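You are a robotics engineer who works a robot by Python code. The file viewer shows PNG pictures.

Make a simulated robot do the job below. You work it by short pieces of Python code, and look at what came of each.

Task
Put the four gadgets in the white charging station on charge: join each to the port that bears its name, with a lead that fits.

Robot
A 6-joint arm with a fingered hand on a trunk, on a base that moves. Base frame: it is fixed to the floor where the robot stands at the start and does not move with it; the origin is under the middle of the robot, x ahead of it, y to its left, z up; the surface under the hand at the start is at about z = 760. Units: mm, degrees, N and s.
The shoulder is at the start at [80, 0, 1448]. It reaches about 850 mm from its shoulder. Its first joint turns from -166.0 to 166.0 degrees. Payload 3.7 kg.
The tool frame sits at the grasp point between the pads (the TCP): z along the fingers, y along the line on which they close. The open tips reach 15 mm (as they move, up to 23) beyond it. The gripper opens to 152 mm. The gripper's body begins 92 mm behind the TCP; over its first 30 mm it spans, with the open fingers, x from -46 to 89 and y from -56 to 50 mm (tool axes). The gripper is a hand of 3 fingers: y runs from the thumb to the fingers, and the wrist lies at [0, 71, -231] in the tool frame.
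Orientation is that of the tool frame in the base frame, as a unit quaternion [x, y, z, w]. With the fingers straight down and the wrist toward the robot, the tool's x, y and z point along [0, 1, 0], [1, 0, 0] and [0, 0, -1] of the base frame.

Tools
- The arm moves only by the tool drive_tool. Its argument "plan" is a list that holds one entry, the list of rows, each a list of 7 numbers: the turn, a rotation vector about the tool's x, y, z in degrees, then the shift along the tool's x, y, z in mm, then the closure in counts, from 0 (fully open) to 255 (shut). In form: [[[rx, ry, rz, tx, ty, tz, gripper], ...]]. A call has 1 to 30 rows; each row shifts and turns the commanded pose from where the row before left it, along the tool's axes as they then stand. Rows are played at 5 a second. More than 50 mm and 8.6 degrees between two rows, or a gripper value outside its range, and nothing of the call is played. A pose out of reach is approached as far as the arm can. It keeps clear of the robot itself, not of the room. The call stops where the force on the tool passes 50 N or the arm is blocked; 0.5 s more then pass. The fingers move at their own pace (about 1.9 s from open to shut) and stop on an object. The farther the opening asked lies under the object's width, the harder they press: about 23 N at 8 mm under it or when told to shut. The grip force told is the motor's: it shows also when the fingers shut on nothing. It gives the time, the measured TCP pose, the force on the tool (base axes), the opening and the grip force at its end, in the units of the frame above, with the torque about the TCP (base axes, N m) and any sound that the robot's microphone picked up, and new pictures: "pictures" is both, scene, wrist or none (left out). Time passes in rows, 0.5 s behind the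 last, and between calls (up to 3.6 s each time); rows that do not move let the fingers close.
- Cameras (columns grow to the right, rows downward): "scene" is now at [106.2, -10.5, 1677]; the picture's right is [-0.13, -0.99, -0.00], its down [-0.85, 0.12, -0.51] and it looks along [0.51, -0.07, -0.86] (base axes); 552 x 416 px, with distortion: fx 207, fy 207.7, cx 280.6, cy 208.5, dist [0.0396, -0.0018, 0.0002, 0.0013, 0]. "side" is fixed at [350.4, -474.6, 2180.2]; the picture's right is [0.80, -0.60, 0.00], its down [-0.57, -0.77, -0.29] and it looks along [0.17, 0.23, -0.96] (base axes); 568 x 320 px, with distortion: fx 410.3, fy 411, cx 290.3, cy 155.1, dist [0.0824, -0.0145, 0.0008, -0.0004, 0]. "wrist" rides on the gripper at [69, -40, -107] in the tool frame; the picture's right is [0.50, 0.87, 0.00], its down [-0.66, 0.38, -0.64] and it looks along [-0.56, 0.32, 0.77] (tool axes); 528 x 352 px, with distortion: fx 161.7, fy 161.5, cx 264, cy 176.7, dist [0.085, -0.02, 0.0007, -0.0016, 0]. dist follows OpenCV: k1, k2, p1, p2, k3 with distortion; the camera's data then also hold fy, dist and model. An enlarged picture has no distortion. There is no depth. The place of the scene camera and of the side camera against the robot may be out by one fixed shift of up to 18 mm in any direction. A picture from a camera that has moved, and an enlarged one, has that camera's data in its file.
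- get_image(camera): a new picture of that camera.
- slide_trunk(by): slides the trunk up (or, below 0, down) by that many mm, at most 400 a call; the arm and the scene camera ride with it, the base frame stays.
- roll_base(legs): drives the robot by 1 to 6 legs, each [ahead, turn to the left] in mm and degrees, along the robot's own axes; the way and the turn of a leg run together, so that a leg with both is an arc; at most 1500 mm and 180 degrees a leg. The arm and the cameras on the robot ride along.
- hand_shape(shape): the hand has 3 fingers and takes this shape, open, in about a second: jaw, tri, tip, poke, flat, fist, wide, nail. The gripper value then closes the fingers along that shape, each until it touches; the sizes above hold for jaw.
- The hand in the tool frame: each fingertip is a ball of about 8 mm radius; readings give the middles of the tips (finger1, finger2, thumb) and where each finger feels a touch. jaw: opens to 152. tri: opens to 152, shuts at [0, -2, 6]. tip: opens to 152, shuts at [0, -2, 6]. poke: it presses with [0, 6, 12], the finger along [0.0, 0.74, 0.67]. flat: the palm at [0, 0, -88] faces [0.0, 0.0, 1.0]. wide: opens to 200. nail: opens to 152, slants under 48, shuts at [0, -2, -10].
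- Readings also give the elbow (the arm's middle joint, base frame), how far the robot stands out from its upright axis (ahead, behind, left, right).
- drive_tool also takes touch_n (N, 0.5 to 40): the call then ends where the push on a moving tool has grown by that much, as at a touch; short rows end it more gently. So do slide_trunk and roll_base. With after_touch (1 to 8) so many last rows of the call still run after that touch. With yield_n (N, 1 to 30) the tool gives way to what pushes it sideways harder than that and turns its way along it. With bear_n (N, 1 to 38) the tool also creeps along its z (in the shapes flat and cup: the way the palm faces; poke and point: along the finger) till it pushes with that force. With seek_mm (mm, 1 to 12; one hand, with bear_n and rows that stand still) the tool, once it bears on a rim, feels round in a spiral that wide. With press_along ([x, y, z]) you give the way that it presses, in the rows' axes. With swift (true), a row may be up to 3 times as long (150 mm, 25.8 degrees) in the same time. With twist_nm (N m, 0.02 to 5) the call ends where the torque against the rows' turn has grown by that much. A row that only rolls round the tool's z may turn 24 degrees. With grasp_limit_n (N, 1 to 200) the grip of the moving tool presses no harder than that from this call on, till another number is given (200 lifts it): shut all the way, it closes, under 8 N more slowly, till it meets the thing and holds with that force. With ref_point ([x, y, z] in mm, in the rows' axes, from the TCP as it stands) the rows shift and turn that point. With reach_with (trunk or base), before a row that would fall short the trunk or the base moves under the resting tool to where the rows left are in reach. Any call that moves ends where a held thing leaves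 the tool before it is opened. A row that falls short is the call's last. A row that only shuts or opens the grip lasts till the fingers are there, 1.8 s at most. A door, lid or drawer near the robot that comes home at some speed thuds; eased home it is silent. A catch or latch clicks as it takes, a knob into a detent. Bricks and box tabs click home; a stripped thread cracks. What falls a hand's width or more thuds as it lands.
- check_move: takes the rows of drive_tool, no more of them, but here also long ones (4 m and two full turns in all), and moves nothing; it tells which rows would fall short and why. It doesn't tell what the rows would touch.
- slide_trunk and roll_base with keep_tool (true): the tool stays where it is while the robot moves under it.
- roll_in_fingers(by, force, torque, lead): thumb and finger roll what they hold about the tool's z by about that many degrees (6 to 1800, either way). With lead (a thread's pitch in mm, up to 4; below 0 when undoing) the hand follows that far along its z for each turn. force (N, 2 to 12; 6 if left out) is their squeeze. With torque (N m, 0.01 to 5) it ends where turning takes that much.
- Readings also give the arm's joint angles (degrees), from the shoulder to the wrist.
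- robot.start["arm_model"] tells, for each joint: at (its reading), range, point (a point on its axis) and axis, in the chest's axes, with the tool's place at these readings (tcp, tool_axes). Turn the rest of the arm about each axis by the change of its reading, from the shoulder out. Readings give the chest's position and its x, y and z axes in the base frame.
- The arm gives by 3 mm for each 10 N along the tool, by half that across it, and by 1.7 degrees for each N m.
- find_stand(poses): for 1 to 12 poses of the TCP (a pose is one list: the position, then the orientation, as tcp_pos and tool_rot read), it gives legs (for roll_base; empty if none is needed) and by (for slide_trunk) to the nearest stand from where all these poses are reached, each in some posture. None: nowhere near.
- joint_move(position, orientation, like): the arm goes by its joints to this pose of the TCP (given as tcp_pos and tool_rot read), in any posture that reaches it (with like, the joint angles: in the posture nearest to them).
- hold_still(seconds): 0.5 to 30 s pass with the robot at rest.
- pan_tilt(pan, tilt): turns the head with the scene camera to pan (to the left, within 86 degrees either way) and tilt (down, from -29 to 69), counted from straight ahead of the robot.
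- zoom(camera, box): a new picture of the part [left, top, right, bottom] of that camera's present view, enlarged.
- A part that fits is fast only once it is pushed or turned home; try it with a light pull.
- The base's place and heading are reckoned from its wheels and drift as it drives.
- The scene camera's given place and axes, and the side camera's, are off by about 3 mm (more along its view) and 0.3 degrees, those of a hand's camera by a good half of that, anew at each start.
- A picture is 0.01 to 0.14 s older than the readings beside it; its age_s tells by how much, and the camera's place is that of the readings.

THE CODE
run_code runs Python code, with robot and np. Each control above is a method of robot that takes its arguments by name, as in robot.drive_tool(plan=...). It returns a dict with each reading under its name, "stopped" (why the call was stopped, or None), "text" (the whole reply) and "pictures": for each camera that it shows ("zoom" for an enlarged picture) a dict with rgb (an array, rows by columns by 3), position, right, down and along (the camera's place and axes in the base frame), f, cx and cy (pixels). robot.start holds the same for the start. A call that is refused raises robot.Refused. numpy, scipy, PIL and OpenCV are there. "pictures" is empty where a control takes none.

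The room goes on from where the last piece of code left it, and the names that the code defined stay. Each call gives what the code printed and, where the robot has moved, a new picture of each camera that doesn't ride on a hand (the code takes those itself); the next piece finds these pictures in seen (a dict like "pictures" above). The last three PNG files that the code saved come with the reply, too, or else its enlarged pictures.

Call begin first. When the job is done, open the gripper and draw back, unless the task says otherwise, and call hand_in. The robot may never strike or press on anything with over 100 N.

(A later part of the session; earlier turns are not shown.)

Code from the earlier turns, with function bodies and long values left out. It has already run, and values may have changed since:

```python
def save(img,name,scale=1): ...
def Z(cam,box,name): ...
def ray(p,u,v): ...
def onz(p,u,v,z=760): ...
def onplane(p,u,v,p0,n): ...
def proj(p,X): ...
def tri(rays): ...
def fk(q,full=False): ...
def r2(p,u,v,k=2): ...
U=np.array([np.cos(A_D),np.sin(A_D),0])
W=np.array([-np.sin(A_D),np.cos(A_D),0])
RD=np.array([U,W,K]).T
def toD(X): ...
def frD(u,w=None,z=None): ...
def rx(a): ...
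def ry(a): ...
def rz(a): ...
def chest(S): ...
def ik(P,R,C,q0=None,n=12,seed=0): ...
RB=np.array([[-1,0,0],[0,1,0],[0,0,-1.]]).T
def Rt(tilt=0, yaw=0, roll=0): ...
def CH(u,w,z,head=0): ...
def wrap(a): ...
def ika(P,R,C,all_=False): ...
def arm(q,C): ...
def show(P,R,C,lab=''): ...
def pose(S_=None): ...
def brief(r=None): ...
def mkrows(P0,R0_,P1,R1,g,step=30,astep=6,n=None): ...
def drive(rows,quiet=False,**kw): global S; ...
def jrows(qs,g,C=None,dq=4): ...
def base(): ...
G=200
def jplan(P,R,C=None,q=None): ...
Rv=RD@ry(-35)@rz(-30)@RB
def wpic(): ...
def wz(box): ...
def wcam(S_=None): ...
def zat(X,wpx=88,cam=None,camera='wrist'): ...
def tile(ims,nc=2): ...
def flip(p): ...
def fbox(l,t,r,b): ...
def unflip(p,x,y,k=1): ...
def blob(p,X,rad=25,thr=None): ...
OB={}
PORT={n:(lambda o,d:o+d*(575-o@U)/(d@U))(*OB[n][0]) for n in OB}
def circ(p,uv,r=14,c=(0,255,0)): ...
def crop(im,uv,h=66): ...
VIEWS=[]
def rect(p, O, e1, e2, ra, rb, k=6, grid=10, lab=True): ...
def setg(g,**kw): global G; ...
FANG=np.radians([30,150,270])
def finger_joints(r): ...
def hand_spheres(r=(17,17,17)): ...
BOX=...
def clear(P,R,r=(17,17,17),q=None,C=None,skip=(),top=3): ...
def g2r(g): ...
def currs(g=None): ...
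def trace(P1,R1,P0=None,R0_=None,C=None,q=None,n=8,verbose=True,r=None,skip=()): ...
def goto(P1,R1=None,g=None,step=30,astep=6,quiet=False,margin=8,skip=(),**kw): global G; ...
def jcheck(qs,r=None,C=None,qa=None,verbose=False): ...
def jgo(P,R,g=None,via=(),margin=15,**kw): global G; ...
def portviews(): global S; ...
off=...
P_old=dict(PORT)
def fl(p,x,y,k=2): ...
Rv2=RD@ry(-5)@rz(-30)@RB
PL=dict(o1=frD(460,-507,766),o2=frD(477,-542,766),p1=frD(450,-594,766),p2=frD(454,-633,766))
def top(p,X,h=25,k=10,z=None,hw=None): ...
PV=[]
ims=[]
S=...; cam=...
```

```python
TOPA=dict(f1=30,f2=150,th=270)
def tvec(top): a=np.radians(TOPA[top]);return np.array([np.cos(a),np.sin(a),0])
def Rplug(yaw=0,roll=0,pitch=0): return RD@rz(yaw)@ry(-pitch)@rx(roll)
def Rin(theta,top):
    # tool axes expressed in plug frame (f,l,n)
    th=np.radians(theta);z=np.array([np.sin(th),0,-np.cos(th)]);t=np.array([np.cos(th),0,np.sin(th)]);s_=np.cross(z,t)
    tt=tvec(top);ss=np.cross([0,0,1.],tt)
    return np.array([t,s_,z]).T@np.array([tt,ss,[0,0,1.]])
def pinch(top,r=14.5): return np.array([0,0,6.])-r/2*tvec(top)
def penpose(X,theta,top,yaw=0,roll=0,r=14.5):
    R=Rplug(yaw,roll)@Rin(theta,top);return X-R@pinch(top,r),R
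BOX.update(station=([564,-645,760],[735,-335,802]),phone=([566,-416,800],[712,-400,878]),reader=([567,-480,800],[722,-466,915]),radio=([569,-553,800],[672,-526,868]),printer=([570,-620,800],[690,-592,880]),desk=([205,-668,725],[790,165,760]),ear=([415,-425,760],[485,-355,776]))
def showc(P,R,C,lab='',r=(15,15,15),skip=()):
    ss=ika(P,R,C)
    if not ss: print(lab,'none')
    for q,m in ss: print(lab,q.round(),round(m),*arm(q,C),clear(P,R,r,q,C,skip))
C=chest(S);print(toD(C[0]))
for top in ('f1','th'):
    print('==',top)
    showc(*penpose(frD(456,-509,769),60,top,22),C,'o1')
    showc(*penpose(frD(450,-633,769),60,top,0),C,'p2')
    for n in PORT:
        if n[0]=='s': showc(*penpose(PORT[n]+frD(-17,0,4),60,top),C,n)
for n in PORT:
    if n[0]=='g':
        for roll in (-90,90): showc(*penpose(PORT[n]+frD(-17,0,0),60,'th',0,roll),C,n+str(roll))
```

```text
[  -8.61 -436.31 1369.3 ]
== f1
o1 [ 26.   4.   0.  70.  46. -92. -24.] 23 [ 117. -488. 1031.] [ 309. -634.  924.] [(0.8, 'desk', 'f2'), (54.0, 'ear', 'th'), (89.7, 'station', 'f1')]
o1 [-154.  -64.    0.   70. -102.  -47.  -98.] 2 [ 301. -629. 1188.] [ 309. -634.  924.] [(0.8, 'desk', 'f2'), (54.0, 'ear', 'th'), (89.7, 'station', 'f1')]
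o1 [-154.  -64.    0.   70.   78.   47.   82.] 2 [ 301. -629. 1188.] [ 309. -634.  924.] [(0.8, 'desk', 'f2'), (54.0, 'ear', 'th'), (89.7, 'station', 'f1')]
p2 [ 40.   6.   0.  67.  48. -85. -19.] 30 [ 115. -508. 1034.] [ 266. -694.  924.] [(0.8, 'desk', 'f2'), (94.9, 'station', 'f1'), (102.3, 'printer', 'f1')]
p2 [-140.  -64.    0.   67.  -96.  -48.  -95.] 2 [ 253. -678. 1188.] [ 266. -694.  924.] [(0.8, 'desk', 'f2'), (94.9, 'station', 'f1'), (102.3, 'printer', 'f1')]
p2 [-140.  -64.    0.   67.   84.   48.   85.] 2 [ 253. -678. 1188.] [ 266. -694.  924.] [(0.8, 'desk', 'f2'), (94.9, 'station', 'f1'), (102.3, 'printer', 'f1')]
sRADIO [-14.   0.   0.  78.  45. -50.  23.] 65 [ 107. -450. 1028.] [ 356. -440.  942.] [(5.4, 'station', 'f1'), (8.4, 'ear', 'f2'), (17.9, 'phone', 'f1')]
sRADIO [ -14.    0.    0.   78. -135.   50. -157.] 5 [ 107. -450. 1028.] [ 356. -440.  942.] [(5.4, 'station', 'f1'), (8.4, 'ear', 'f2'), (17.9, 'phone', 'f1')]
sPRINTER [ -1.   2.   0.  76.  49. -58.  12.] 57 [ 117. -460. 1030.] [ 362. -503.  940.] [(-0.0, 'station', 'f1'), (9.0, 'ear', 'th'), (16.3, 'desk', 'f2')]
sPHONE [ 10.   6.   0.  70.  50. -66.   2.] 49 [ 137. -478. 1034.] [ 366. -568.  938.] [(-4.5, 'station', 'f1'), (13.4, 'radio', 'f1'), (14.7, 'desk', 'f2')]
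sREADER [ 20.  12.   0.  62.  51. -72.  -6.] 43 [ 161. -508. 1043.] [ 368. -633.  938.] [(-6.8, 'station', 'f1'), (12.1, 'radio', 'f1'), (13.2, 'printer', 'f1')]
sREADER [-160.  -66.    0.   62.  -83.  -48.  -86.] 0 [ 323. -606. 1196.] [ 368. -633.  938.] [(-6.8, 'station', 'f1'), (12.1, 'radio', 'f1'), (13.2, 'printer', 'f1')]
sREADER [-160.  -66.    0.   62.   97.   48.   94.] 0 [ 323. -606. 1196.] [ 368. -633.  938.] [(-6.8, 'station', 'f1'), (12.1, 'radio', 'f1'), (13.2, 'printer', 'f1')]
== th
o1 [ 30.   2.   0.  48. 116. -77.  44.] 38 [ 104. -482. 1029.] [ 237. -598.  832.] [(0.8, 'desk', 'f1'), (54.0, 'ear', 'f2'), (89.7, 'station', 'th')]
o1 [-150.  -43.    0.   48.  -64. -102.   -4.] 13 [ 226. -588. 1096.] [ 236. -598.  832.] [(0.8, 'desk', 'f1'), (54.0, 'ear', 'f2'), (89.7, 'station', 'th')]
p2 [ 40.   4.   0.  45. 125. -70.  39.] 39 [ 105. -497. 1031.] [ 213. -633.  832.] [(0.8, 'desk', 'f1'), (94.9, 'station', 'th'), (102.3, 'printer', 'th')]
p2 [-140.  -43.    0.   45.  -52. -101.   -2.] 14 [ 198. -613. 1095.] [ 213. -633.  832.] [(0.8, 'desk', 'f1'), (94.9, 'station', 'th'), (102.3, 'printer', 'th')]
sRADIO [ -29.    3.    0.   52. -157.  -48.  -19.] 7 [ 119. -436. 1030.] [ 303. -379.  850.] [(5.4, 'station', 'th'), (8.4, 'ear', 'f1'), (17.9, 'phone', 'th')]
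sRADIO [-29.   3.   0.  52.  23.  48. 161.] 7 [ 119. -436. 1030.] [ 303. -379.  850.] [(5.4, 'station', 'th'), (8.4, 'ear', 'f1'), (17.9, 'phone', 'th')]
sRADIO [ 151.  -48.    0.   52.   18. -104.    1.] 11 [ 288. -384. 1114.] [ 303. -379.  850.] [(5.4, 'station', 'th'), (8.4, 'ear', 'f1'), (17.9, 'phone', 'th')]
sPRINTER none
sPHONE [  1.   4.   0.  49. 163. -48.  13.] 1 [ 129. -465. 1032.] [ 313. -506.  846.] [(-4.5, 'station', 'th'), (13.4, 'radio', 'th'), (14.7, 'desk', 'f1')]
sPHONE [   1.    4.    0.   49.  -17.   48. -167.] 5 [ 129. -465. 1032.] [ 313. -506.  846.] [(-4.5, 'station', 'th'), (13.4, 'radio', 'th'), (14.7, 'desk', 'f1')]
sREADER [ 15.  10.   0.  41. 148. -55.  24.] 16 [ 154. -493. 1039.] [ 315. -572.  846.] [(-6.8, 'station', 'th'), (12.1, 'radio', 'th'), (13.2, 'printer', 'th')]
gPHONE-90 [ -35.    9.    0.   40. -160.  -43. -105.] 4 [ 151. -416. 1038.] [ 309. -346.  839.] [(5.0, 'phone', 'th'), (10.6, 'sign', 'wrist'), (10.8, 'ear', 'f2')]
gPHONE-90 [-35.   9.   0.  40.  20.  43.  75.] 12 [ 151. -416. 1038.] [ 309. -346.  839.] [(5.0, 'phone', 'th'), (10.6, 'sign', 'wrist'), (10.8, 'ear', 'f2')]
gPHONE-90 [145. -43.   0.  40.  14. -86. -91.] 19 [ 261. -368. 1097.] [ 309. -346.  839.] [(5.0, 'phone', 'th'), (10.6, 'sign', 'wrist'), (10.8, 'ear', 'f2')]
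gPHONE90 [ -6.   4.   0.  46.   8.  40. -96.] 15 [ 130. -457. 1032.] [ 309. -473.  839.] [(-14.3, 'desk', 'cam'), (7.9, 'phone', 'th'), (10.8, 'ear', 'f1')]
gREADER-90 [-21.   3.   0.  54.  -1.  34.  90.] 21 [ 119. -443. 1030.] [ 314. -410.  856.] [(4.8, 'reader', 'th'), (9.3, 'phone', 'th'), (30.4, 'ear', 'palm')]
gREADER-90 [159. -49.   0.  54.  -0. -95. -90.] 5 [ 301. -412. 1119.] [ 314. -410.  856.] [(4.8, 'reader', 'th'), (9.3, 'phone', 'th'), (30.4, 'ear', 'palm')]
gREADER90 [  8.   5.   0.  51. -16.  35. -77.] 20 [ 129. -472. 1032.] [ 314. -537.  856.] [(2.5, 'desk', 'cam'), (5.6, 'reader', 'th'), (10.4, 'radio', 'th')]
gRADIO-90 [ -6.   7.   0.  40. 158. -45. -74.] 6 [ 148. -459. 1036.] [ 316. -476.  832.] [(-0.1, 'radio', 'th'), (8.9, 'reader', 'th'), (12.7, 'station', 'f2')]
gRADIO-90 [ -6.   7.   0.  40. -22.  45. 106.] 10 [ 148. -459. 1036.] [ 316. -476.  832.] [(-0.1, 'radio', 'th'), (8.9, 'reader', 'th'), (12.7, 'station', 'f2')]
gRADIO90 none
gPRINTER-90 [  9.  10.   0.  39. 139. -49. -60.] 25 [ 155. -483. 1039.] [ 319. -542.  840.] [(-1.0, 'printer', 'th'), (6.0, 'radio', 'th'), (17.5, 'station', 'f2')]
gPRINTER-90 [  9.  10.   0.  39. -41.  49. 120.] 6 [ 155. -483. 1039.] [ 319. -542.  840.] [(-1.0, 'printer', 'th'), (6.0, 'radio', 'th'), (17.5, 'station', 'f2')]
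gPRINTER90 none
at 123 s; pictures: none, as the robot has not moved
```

```python
setg(200)
goto(frD(440,-570,850),Rv2)
Xp=frD(456.2,-508.0,768)
P,R=penpose(Xp+[0,0,35],60,'f1',22,r=24)
jgo(P,R)
S=robot.hold_still(seconds=.5);brief();print(S['fingertips'])
cam=wpic();save(flip(cam),'a.png',2)
```

```text
t126 stop: None | D [ 440.2 -570.5  849.9] F [-0.6  0.3 -0.4] T [ 0.01 -0.01 -0.02] grip 33.2 0.1 q [  -3.   16.    0.   88.  -39. -111.  -80.]
    {"joints allow a turn about the tool's z of": [0.0, -90.0], 'stops so far': '2, the hardest at 54 N'}
[  -2.   16.    0.   88.  -36. -111.  -77.] [ 441. -567.  844.] (67.8, 'desk', 'th')
[  -1.   15.    0.   88.  -33. -110.  -75.] [ 441. -564.  837.] (59.9, 'desk', 'th')
[   0.   15.    0.   88.  -30. -110.  -73.] [ 441. -560.  831.] (52.4, 'desk', 'th')
[   1.   14.    0.   87.  -27. -109.  -71.] [ 441. -555.  825.] (45.6, 'desk', 'th')
[   2.   14.    0.   87.  -24. -109.  -68.] [ 441. -551.  820.] (39.3, 'desk', 'th')
[   3.   13.    0.   87.  -21. -108.  -66.] [ 441. -547.  815.] (33.5, 'desk', 'th')
[   4.   13.    0.   87.  -18. -108.  -64.] [ 441. -543.  811.] (28.4, 'desk', 'th')
[   5.   12.    0.   86.  -15. -107.  -62.] [ 442. -539.  807.] (23.8, 'desk', 'th')
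[   6.   12.    0.   86.  -12. -107.  -60.] [ 442. -535.  804.] (19.8, 'desk', 'th')
[   7.   11.    0.   86.   -9. -106.  -57.] [ 443. -531.  801.] (16.3, 'desk', 'th')
[   8.   11.    0.   86.   -6. -106.  -55.] [ 443. -527.  799.] (13.5, 'desk', 'th')
[   9.   10.    0.   85.   -3. -105.  -53.] [ 444. -523.  797.] (11.2, 'desk', 'th')
[  10.   10.    0.   85.    1. -105.  -51.] [ 444. -520.  796.] (9.4, 'desk', 'th')
[  11.    9.    0.   85.    4. -104.  -48.] [ 445. -517.  795.] (8.2, 'desk', 'th')
[  12.    9.    0.   84.    7. -104.  -46.] [ 446. -514.  795.] (7.4, 'desk', 'th')
[  13.    8.    0.   84.   10. -104.  -44.] [ 447. -511.  795.] (7.2, 'desk', 'th')
[  14.    8.    0.   84.   13. -103.  -42.] [ 448. -509.  795.] (7.4, 'desk', 'th')
[  15.    7.    0.   84.   16. -103.  -40.] [ 449. -507.  796.] (8.1, 'desk', 'th')
[  16.    6.    0.   83.   19. -102.  -37.] [ 450. -505.  797.] (9.3, 'desk', 'th')
[  17.    6.    0.   83.   22. -102.  -35.] [ 451. -504.  798.] (10.8, 'desk', 'th')
[  19.    5.    0.   83.   25. -101.  -33.] [ 452. -503.  800.] (12.7, 'desk', 'th')
[  20.    5.    0.   83.   28. -101.  -31.] [ 453. -503.  802.] (15.0, 'desk', 'th')
[  21.    4.    0.   82.   31. -100.  -28.] [ 454. -503.  804.] (17.6, 'desk', 'th')
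[  22.    4.    0.   82.   34. -100.  -26.] [ 455. -503.  806.] (20.5, 'desk', 'th')
[ 23.   3.   0.  82.  37. -99. -24.] [ 455. -504.  808.] (23.6, 'desk', 'th')
[ 24.   3.   0.  82.  40. -99. -22.] [ 456. -505.  811.] (27.1, 'desk', 'th')
[ 25.   2.   0.  81.  43. -98. -20.] [ 457. -506.  814.] (30.8, 'desk', 'th')
[ 26.   2.   0.  81.  46. -98. -17.] [ 457. -508.  816.] (34.6, 'desk', 'f2')
Traceback (most recent call last):
  File "code31", line 6, in <module>
    jgo(P,R)
    ~~~^^^^^
  File "code26", line 47, in jgo
    jcheck(qs,verbose=True);raise Exception('refused %s'%(c,))
                            ^^^^^^^^^^^^^^^^^^^^^^^^^^^^^^^^^^
Exception: refused (7.2, 'desk', 'th')
at 126 s; pictures: scene, side
```

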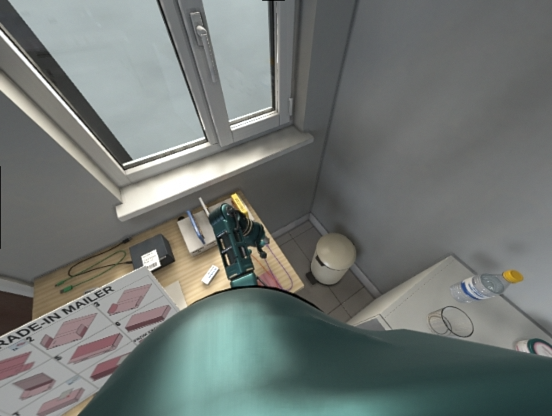

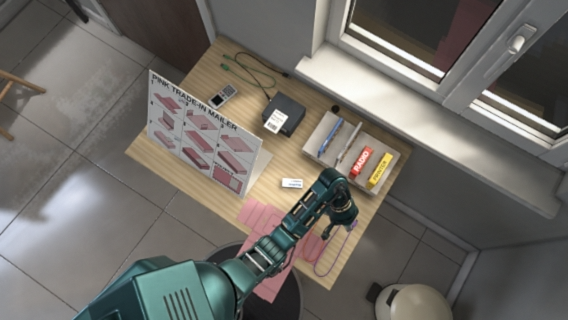

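```python
jgo(P+[0,0,35],R)
goto(P,R)
S=robot.hold_still(seconds=.5);brief();print(S['fingertips'])
cam=wpic();save(flip(cam),'a.png',2)
```

```text
t131 stop: None | D [ 456.1 -508.1  852. ] F [-0.7  0.1  0.1] T [ 0.01  0.01 -0.02] grip 33.2 0.1 q [  26.    1.    0.   90.   48. -103.  -12.]
    {"joints allow a turn about the tool's z of": [180.0, -150.0], 'stops so far': '2, the hardest at 54 N'}
t132 stop: None | D [ 456.9 -508.4  817.2] F [-0.9  0.8  0.9] T [-0.02  0.02 -0.01] grip 33.2 0.1 q [ 26.   2.   0.  81.  47. -98. -18.]
    {"joints allow a turn about the tool's z of": [190.0, -150.0], 'stops so far': '2, the hardest at 54 N'}
t132 stop: None | D [ 456.6 -508.3  817.6] F [-0.1  0.1 -0.2] T [-0.01  0.   -0.01] grip 33.2 0.0 q [ 26.   2.   0.  81.  46. -98. -17.]
    {'mean force': [0.24, 0.26, 0.01], 'stops so far': '2, the hardest at 54 N'}
[[21.3, 11.4, 6.1], [-21.9, 12.2, 5.9], [0.3, -25.0, 6.2]]
at 132 s; pictures: scene, side, a.png
```

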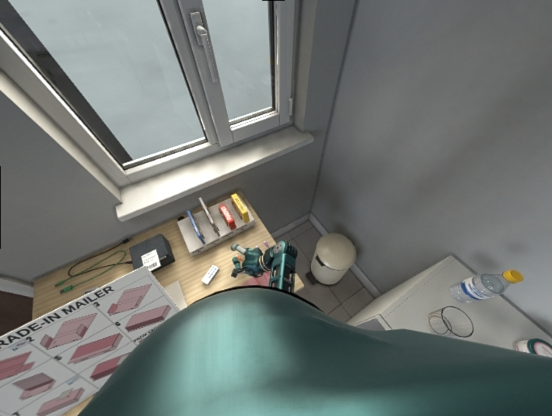

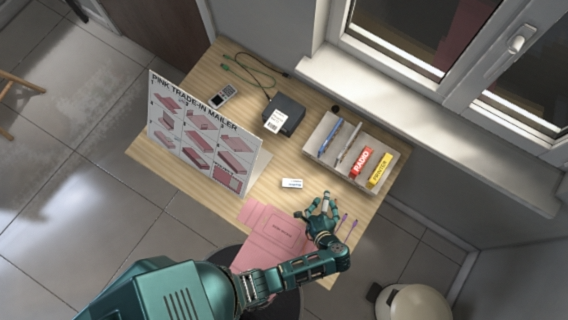

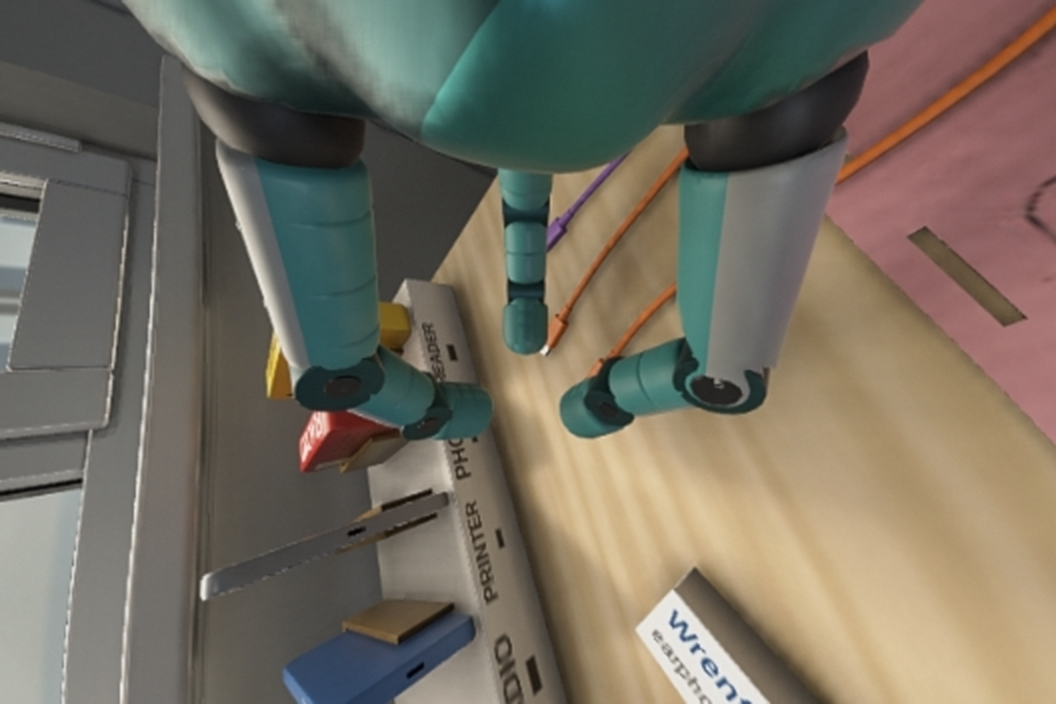

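```python
def tipsD():
    P,R=pose();return toD(P+np.array(S['fingertips'])@R.T)
def hand_zoom(wpx=110,c=(0,0,8)):
    P,R=pose();return zat(P+R@np.array(c,float),wpx)
P,R=penpose(Xp+[0,0,9],60,'f1',22,r=24)
goto(P,R,margin=3,touch_n=4);print(tipsD())
z1=hand_zoom()
P,R=pose()
goto(P+[0,0,-14],R,step=1.0,margin=-99,touch_n=2);print(tipsD(),S.get('touch'))
z2=hand_zoom()
save(tile([flip(z1),flip(z2)]),'a.png',1.3)
```

```text
t134 stop: None | D [ 457.5 -507.3  789.5] F [-0.1  0.5  0.5] T [-0.01  0.04 -0.02] grip 33.2 0.1 q [ 26.   3.   0.  74.  46. -93. -22.]
    {"joints allow a turn about the tool's z of": [230.0, -210.0], 'stops so far': '2, the hardest at 54 N'}
[[ 473.23 -499.96  807.36]
 [ 464.4  -527.89  775.6 ]
 [ 448.68 -487.52  775.61]]
t136 stop: stopped in row 8: the force on the tool changed by as much as was asked; the commanded pose now lies on the row's line, as far along as the tool got | D [ 457.5 -508.6  783.4] F [ 0.7 -0.5  0.8] T [-0.11 -0.01  0.03] grip 32.3 0.0 q [ 26.   4.   0.  72.  46. -92. -23.]
    {"joints allow a turn about the tool's z of": [200.0, -140.0], 'stops so far': '2, the hardest at 54 N', 'stopped in row 8': "the force on the tool changed by as much as was asked; the commanded pose now lies on the row's line, as far along as the tool got"}
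[[ 473.25 -501.22  801.21]
 [ 464.33 -529.13  769.46]
 [ 448.56 -488.78  769.56]] None
at 136 s; pictures: scene, side, a.png
```

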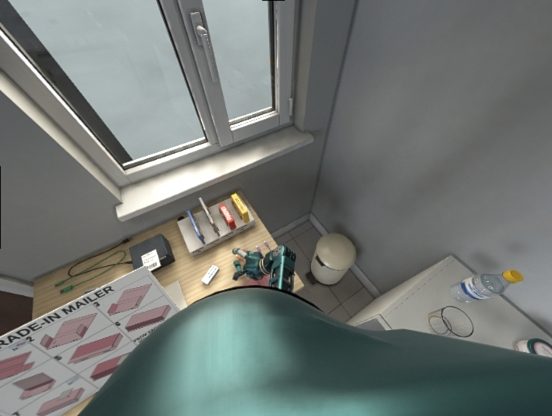

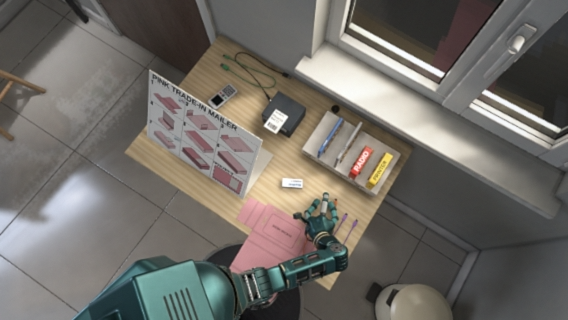

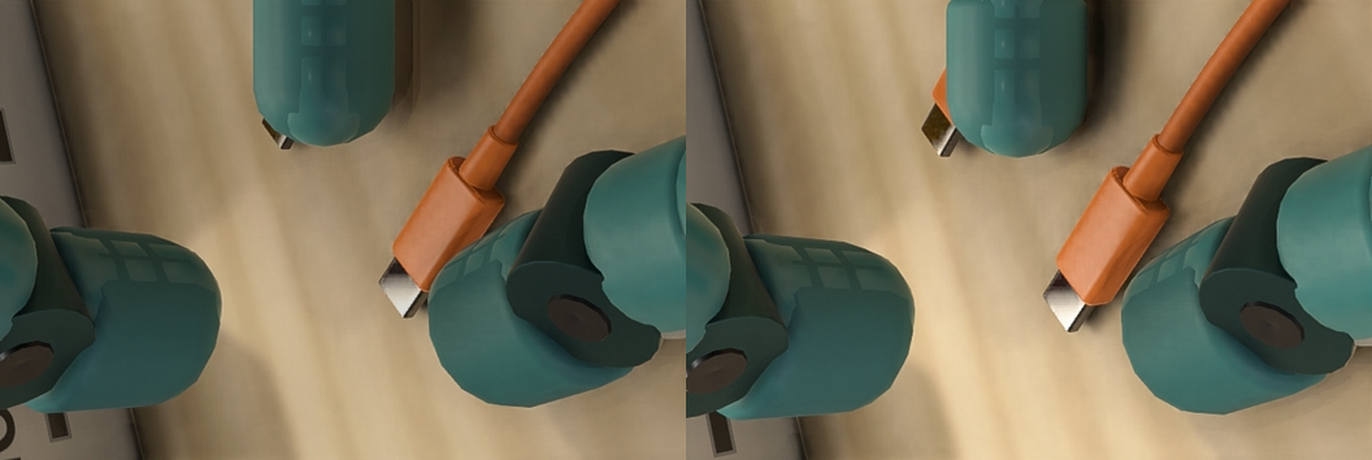

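```python
S=robot.hold_still(seconds=1);brief();print(S['text'])
def top_(p,X,h=25,k=10,z=None,hw=None):
    d=toD(X);z=d[2] if z is None else z;hw=hw or h
    c=np.round(d[:2]/5)*5
    return rect(p,frD(0,0,z),-W,U,(-c[1]-hw,-c[1]+hw),(c[0]-h,c[0]+h),k,5)
z2=hand_zoom()
save(tile([top_(z2,PL['o1'],30,10,z) for z in (763,766)]),'a.png')
cam=wpic();save(flip(cam),'b.png',2)
```

```text
t137 stop: None | D [ 457.5 -508.4  783.3] F [0.1 0.2 2.1] T [-0.06 -0.03  0.04] grip 33.0 0.1 q [ 26.   4.   0.  72.  46. -92. -23.]
    {'mean force': [-0.08, -0.04, 1.71], 'stops so far': '2, the hardest at 54 N'}
clock: 137.0
tcp_pos: [605.5, -318.1, 783.3]
tool_rot: [0.698, 0.513, 0.496, -0.051]
wrist_force: [0.0, 0.2, 2.1]
mean force: [-0.08, -0.04, 1.71]
wrist_torque: [-0.05, -0.05, 0.04]
grip_width: 33.0
grip_force: 0.1
shape: tip
fingertips: [[21.3, 11.4, 6.1], [-21.9, 12.2, 5.9], [0.3, -25.0, 6.2]]
joint angles: [25.5, 3.8, 0.0, 71.6, 45.6, -92.1, -22.9]
elbow: [276.1, -415.1, 1030.4]
trunk travel left (down, up): [-729.0, 111.0]
robot x, y, heading: [142.0, -413.9, 9.1]
stands out: [499.0, 268.0, 304.0, 304.0]
chest position: [143.0, -412.1, 1369.3]
chest axes: [[0.9876, 0.1571, 0.0002], [-0.1571, 0.9876, 0.0], [-0.0002, 0.0, 1.0]]
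head pan, tilt: [-19.9, 55.0]
stops so far: 2, the hardest at 54 N
at 137 s; pictures: scene, side, a.png, b.png
```

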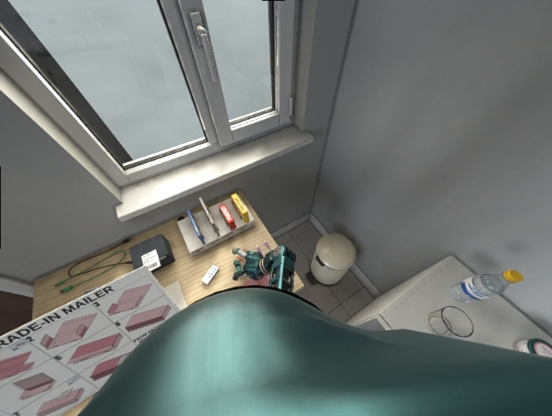

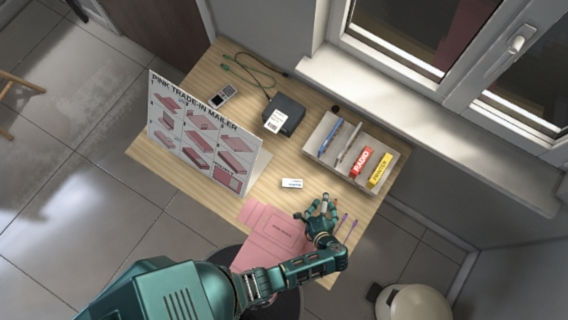

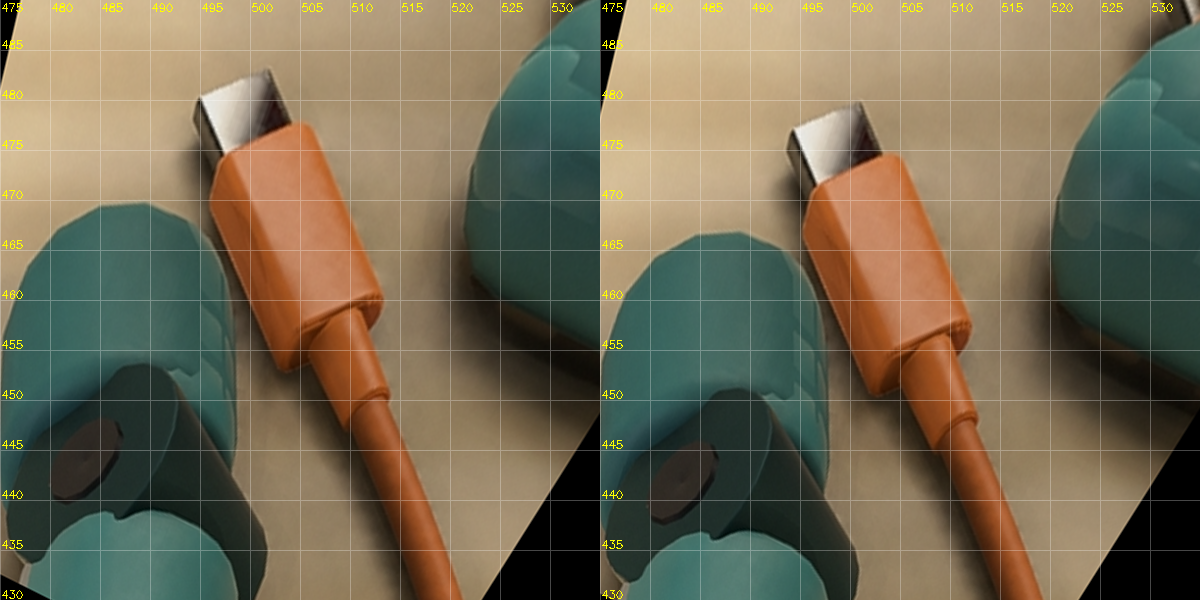

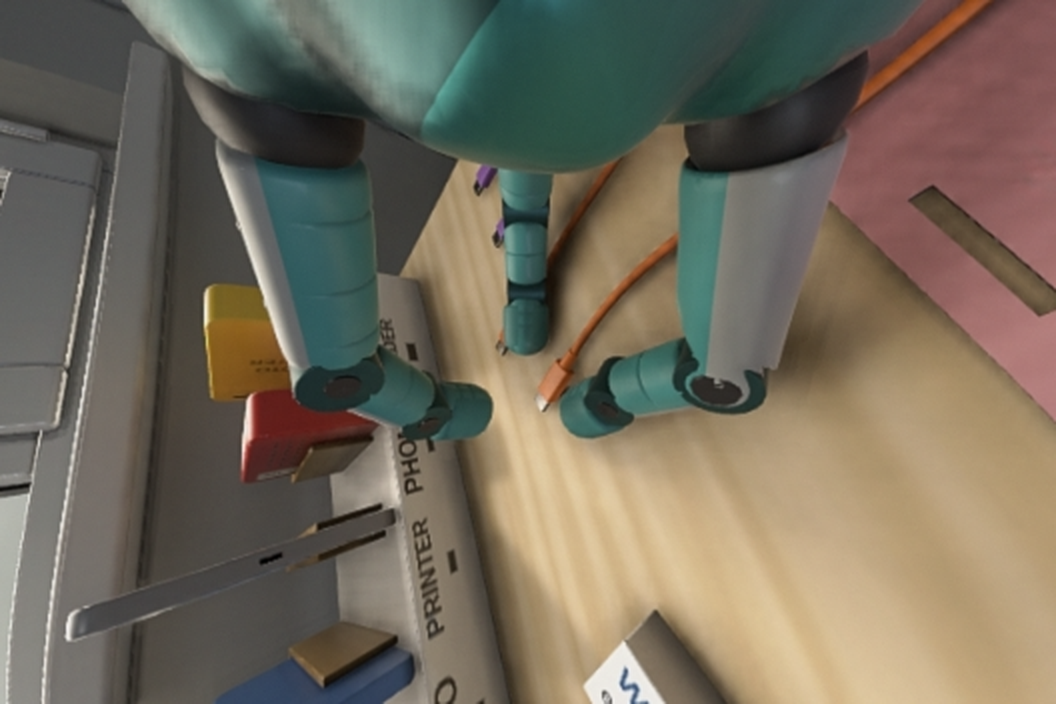

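```python
P,R=pose();goto(P+[0,0,3],R,margin=-99,quiet=True)
setg(222);print(S['fingertips'])
Xp=frD(458.0,-506.6,771.5)
P,R=penpose(Xp,60,'f1',22,r=18)
goto(P,R,margin=-99);print(tipsD())
P,R=pose()
goto(P+[0,0,-7],R,step=.7,margin=-99,touch_n=3);print(tipsD(),S.get('touch'))
S=robot.hold_still(seconds=.6);brief()
z2=hand_zoom()
save(tile([top_(z2,PL['o1'],30,10,766.5),flip(z2)]),'a.png')
```

```text
[[14.7, 8.1, 5.3], [-12.3, 7.5, 4.1], [0.2, -15.8, 5.3]]
t139 stop: None | D [ 456.  -506.9  782.6] F [-1.4  0.5  0.5] T [0.   0.   0.03] grip 19.4 0.1 q [ 26.   4.   0.  71.  46. -92. -23.]
    {"joints allow a turn about the tool's z of": [200.0, -140.0], 'stops so far': '2, the hardest at 54 N'}
[[ 468.69 -501.63  794.67]
 [ 461.95 -521.1   771.64]
 [ 450.75 -492.53  771.64]]
t141 stop: stopped in row 6: the force on the tool changed by as much as was asked; the commanded pose now lies on the row's line, as far along as the tool got | D [ 456.6 -507.7  780.2] F [ 0.4 -0.4  1.2] T [-0.03 -0.01  0.02] grip 18.9 0.1 q [ 26.   4.   0.  70.  46. -92. -24.]
    {'touch': [None, [-38.3, 14.3, -4.0], None], "joints allow a turn about the tool's z of": [200.0, -140.0], 'stops so far': '2, the hardest at 54 N', 'stopped in row 6': "the force on the tool changed by as much as was asked; the commanded pose now lies on the row's line, as far along as the tool got"}
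[[ 469.36 -502.5   792.23]
 [ 463.23 -521.71  769.61]
 [ 451.41 -493.43  769.2 ]] [None, [-38.3, 14.3, -4.0], None]
t142 stop: None | D [ 456.6 -507.7  780.2] F [ 0.5  0.9 -0.4] T [-0.01  0.    0.  ] grip 18.9 0.0 q [ 26.   4.   0.  70.  46. -92. -24.]
    {'mean force': [0.13, 0.33, 0.75], 'touch': [None, [-37.1, 14.3, -3.7], None], 'stops so far': '2, the hardest at 54 N'}
at 142 s; pictures: scene, side, a.png
```

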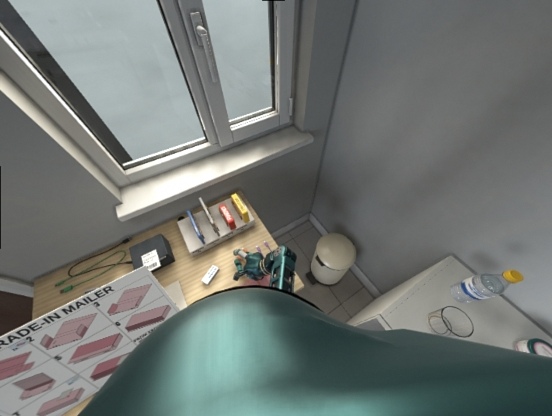

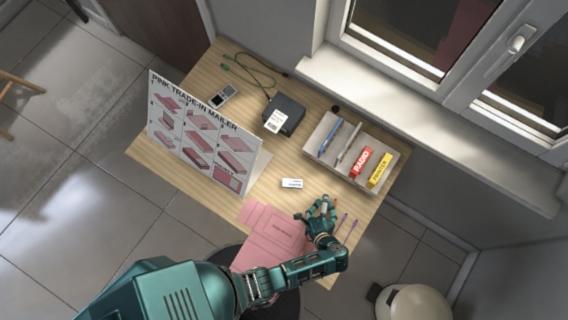

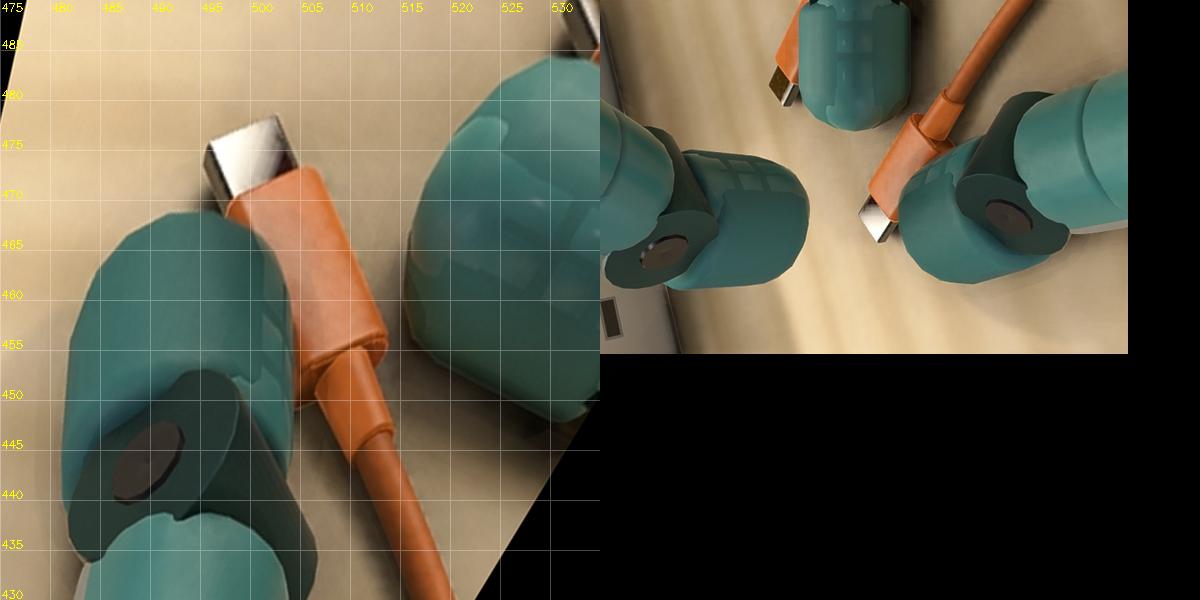

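```python
P,R=pose()
print(toD(P+R@np.array([-37.5,14.3,-3.8])))
for i,a in enumerate(FANG):
    J=finger_joints(np.hypot(*S['fingertips'][i][:2]))
    print([toD(P+R@np.array([j[0]*np.cos(a),j[0]*np.sin(a),j[1]])).round(1) for j in J])
P,R=pose()
goto(P+[0,0,-2],R,step=.5,margin=-99);print(tipsD(),S.get('touch'))
S=robot.hold_still(seconds=.6);brief()
P,R=pose()
for t in S.get('touch',[]):
    if t: print(toD(P+R@np.array(t)))
```

```text
[ 453.3  -542.5   760.04]
[array([ 401.5, -530.3,  861. ]), array([ 448.6, -511.3,  843.9]), array([ 460.4, -506.4,  810.7]), array([ 469.5, -502.6,  792.2])]
[array([ 386.4, -573.4,  808.9]), array([ 429.3, -566.3,  777.8]), array([ 449.6, -537.3,  773.6]), array([ 463. , -521.7,  769.4])]
[array([ 360.6, -509.1,  809.2]), array([ 396.4, -484.2,  778.2]), array([ 431.1, -491.1,  773.8]), array([ 451.5, -493.1,  769.6])]
t143 stop: None | D [ 458.1 -508.5  779.8] F [ 0.2 -0.8  5.2] T [-0.1   0.02  0.  ] grip 19.2 0.0 q [ 26.   4.   0.  70.  46. -92. -24.]
    {'touch': [None, [-37.2, 14.0, -5.1], [-5.2, -19.2, 15.8]], "joints allow a turn about the tool's z of": [200.0, -140.0], 'stops so far': '2, the hardest at 54 N'}
[[ 470.81 -503.23  791.89]
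 [ 464.85 -522.47  769.25]
 [ 452.95 -494.23  768.76]] [None, [-37.2, 14.0, -5.1], [-5.2, -19.2, 15.8]]
t144 stop: None | D [ 458.3 -508.5  779.7] F [-0.3  0.1  5.7] T [-0.09  0.   -0.07] grip 20.4 0.1 q [ 26.   4.   0.  70.  46. -92. -24.]
    {'mean force': [-0.96, -0.76, 5.12], 'touch': [None, [-37.1, 14.3, -6.1], [-4.8, -19.3, 14.5]], 'stops so far': '2, the hardest at 54 N'}
[ 453.4  -543.82  761.13]
[ 458.18 -493.09  760.48]
at 144 s; pictures: scene, side
```

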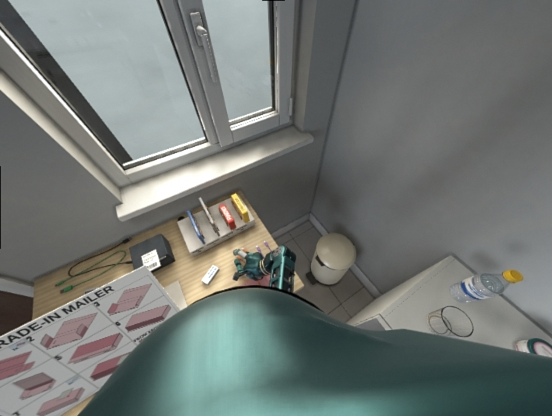

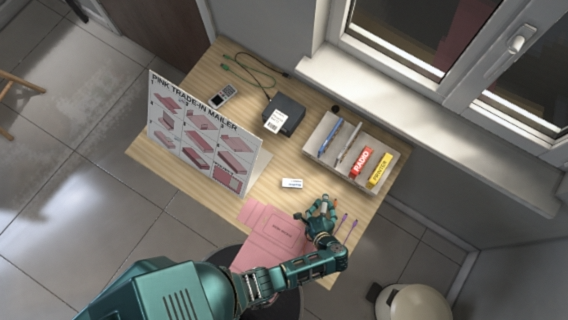

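```python
def feel():
    P,R=pose();print('tips',S['fingertips'],'touch',S.get('touch'))
    print('  tipsD',tipsD().round(1).tolist(),' touchD',[None if not t else toD(P+R@np.array(t)).round(1).tolist() for t in (S.get('touch') or [])])
setg(255,grasp_limit_n=14);drive([[0,0,0,0,0,0,G]]*4);feel()
z1=hand_zoom()
save(tile([top_(z1,PL['o1'],30,10,766.5),flip(z1)]),'a.png')
```

```text
t146 stop: None | D [ 457.5 -507.7  779.3] F [-0.2  0.1  3.4] T [-0.   -0.03 -0.02] grip 0.1 14.4 q [ 26.   4.   0.  69.  46. -92. -24.]
    {'mean force': [-0.28, -0.19, 2.3], 'touch': [None, [-7.6, 0.7, 12.9], None], "joints allow a turn about the tool's z of": [200.0, -140.0], 'stops so far': '2, the hardest at 54 N'}
tips [[4.0, 2.2, 5.7], [-7.7, 4.8, 8.5], [0.4, -7.8, 8.6]] touch [None, [-7.6, 0.7, 12.9], None]
  tipsD [[464.1, -504.9, 780.4], [465.4, -513.1, 771.3], [460.1, -499.0, 772.0]]  touchD [None, [466.6, -508.6, 767.5], None]
at 146 s; pictures: scene, side, a.png
```

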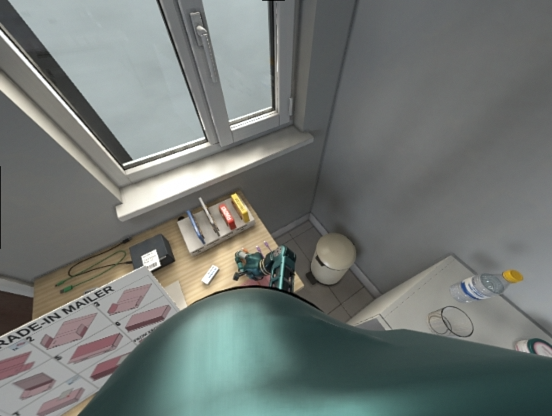

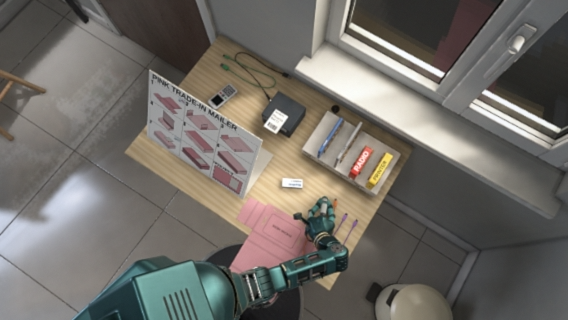

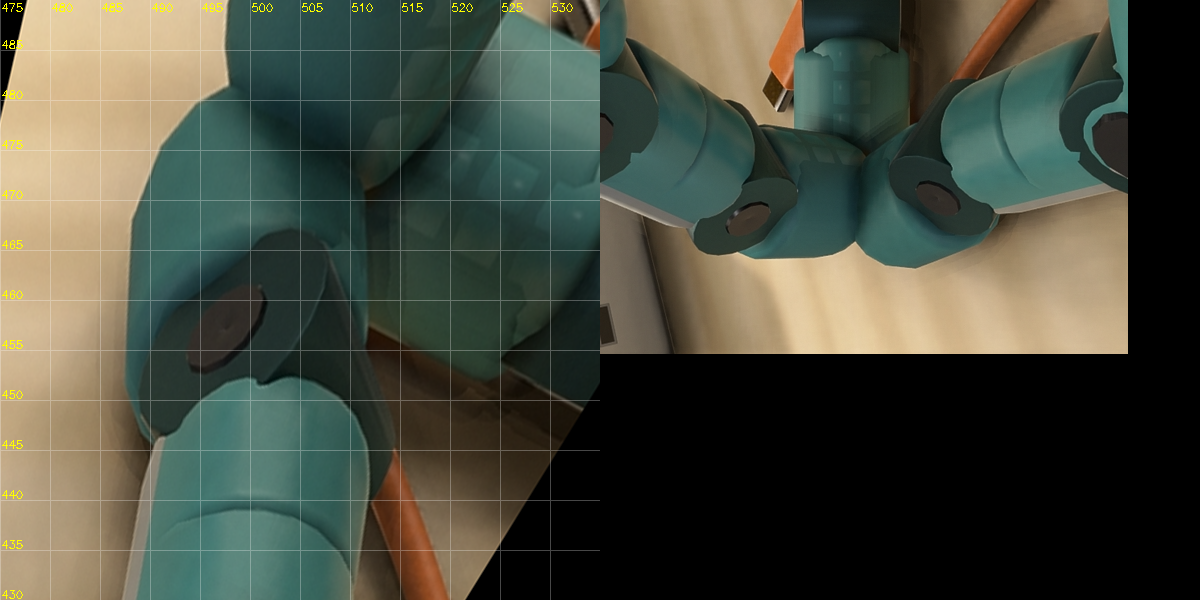

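```python
P,R=pose();goto(P+[0,0,12],R,step=4,margin=-99);feel()
z1=hand_zoom(140)
setg(190)
z2=hand_zoom(140)
save(tile([flip(z1),flip(z2),top_(z2,PL['o1'],25,8,766.5)]),'a.png')
```

```text
t147 stop: None | D [ 457.1 -507.7  790.4] F [-1.2  0.2  0.6] T [0.05 0.04 0.  ] grip 0.1 6.4 q [ 26.   4.   0.  73.  46. -94. -22.]
    {'touch': [None, [-4.3, 0.5, 12.0], None], "joints allow a turn about the tool's z of": [230.0, -210.0], 'stops so far': '2, the hardest at 54 N'}
tips [[5.1, 2.7, 6.4], [-7.4, 4.1, 8.4], [0.4, -7.8, 8.6]] touch [None, [-4.3, 0.5, 12.0], None]
  tipsD [[464.9, -504.4, 792.2], [464.6, -512.5, 782.4], [459.8, -499.1, 783.0]]  touchD [None, [466.1, -506.9, 781.4], None]
at 148 s; pictures: scene, side, a.png
```

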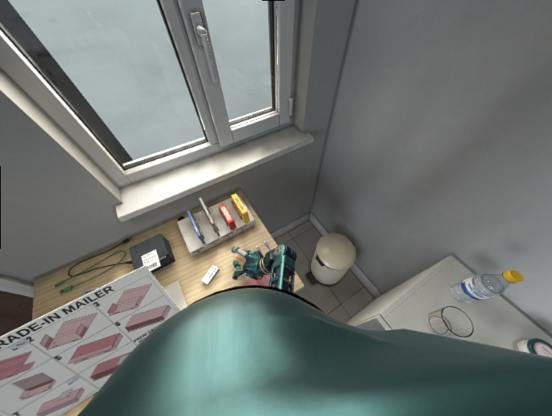

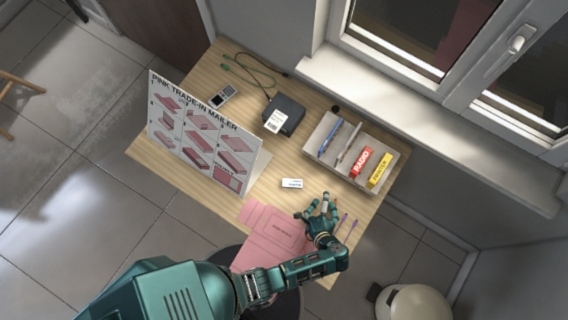

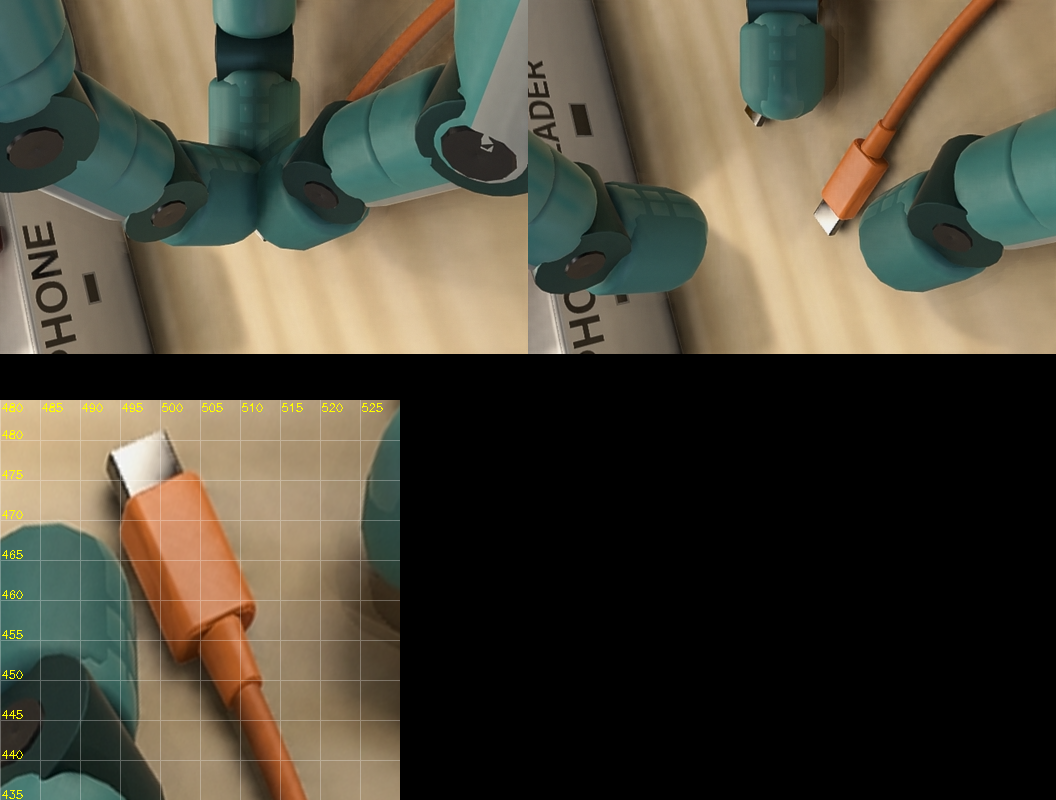

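```python
setg(220);print(S['fingertips'])
Xp=frD(459.5,-505.5,772)
P,R=penpose(Xp,58,'f1',21,r=18)
goto(P,R,margin=-99);print(tipsD())
P,R=pose()
goto(P+[0,0,-7],R,step=.7,margin=-99,touch_n=3);feel()
P,R=pose()
goto(P+frD(-1.2,0,-3),R,step=1,margin=-99);feel()
setg(255,grasp_limit_n=4);drive([[0,0,0,0,0,0,G]]*6);feel()
z1=hand_zoom()
save(tile([top_(z1,PL['o1'],30,10,766.5),flip(z1)]),'a.png')
```

```text
[[13.4, 7.9, 4.9], [-15.1, 8.0, 4.9], [0.0, -16.4, 5.7]]
t150 stop: None | D [ 460.4 -505.4  782.8] F [0.1 0.3 0.7] T [0.01 0.04 0.  ] grip 20.9 0.2 q [ 24.   3.   0.  73.  45. -92. -19.]
    {"joints allow a turn about the tool's z of": [190.0, -150.0], 'stops so far': '2, the hardest at 54 N'}
[[ 473.86 -500.    795.72]
 [ 466.51 -519.87  771.58]
 [ 454.81 -490.74  771.44]]
t152 stop: stopped in row 7: the force on the tool changed by as much as was asked; the commanded pose now lies on the row's line, as far along as the tool got | D [ 461.2 -505.2  781.6] F [-0.4  0.1  0.7] T [ 0.01 -0.03 -0.01] grip 20.9 0.1 q [ 24.   4.   0.  72.  45. -91. -19.]
    {'touch': [None, None, [-4.5, -20.2, 16.0]], "joints allow a turn about the tool's z of": [190.0, -140.0], 'stops so far': '2, the hardest at 54 N', 'stopped in row 7': "the force on the tool changed by as much as was asked; the commanded pose now lies on the row's line, as far along as the tool got"}
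tips [[16.3, 9.1, 5.5], [-15.8, 9.0, 6.5], [0.5, -17.2, 5.9]] touch [None, None, [-4.5, -20.2, 16.0]]
  tipsD [[474.7, -499.8, 794.5], [467.3, -519.6, 770.4], [456.4, -490.8, 771.6]]  touchD [None, None, [461.5, -488.7, 761.3]]
t153 stop: None | D [ 459.3 -505.6  780.2] F [0.3 0.9 5.1] T [0.04 0.01 0.02] grip 20.2 0.1 q [ 24.   4.   0.  72.  45. -91. -20.]
    {'touch': [None, [-24.0, 7.5, 11.0], [-4.5, -18.8, 15.2]], "joints allow a turn about the tool's z of": [190.0, -140.0], 'stops so far': '2, the hardest at 54 N'}
tips [[16.3, 9.1, 5.5], [-15.8, 9.0, 6.5], [0.5, -17.2, 5.9]] touch [None, [-24.0, 7.5, 11.0], [-4.5, -18.8, 15.2]]
  tipsD [[472.7, -500.1, 793.2], [465.6, -520.0, 769.0], [454.7, -491.2, 770.1]]  touchD [None, [466.3, -522.7, 760.0], [460.0, -490.4, 760.9]]
t155 stop: None | D [ 458.8 -505.3  778.9] F [0.7 0.6 3.1] T [0.02 0.02 0.04] grip 0.0 2.6 q [ 24.   4.   0.  72.  45. -91. -20.]
    {'mean force': [0.01, 0.05, 2.1], 'touch': [None, None, [-1.1, -5.6, 9.7]], "joints allow a turn about the tool's z of": [190.0, -140.0], 'stops so far': '2, the hardest at 54 N'}
tips [[5.9, 4.5, 7.2], [-7.6, 4.6, 7.4], [-0.2, -7.9, 7.7]] touch [None, None, [-1.1, -5.6, 9.7]]
  tipsD [[468.5, -502.6, 781.3], [465.3, -511.1, 771.4], [460.5, -497.4, 771.3]]  touchD [None, None, [463.1, -499.0, 770.6]]
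at 155 s; pictures: scene, side, a.png
```

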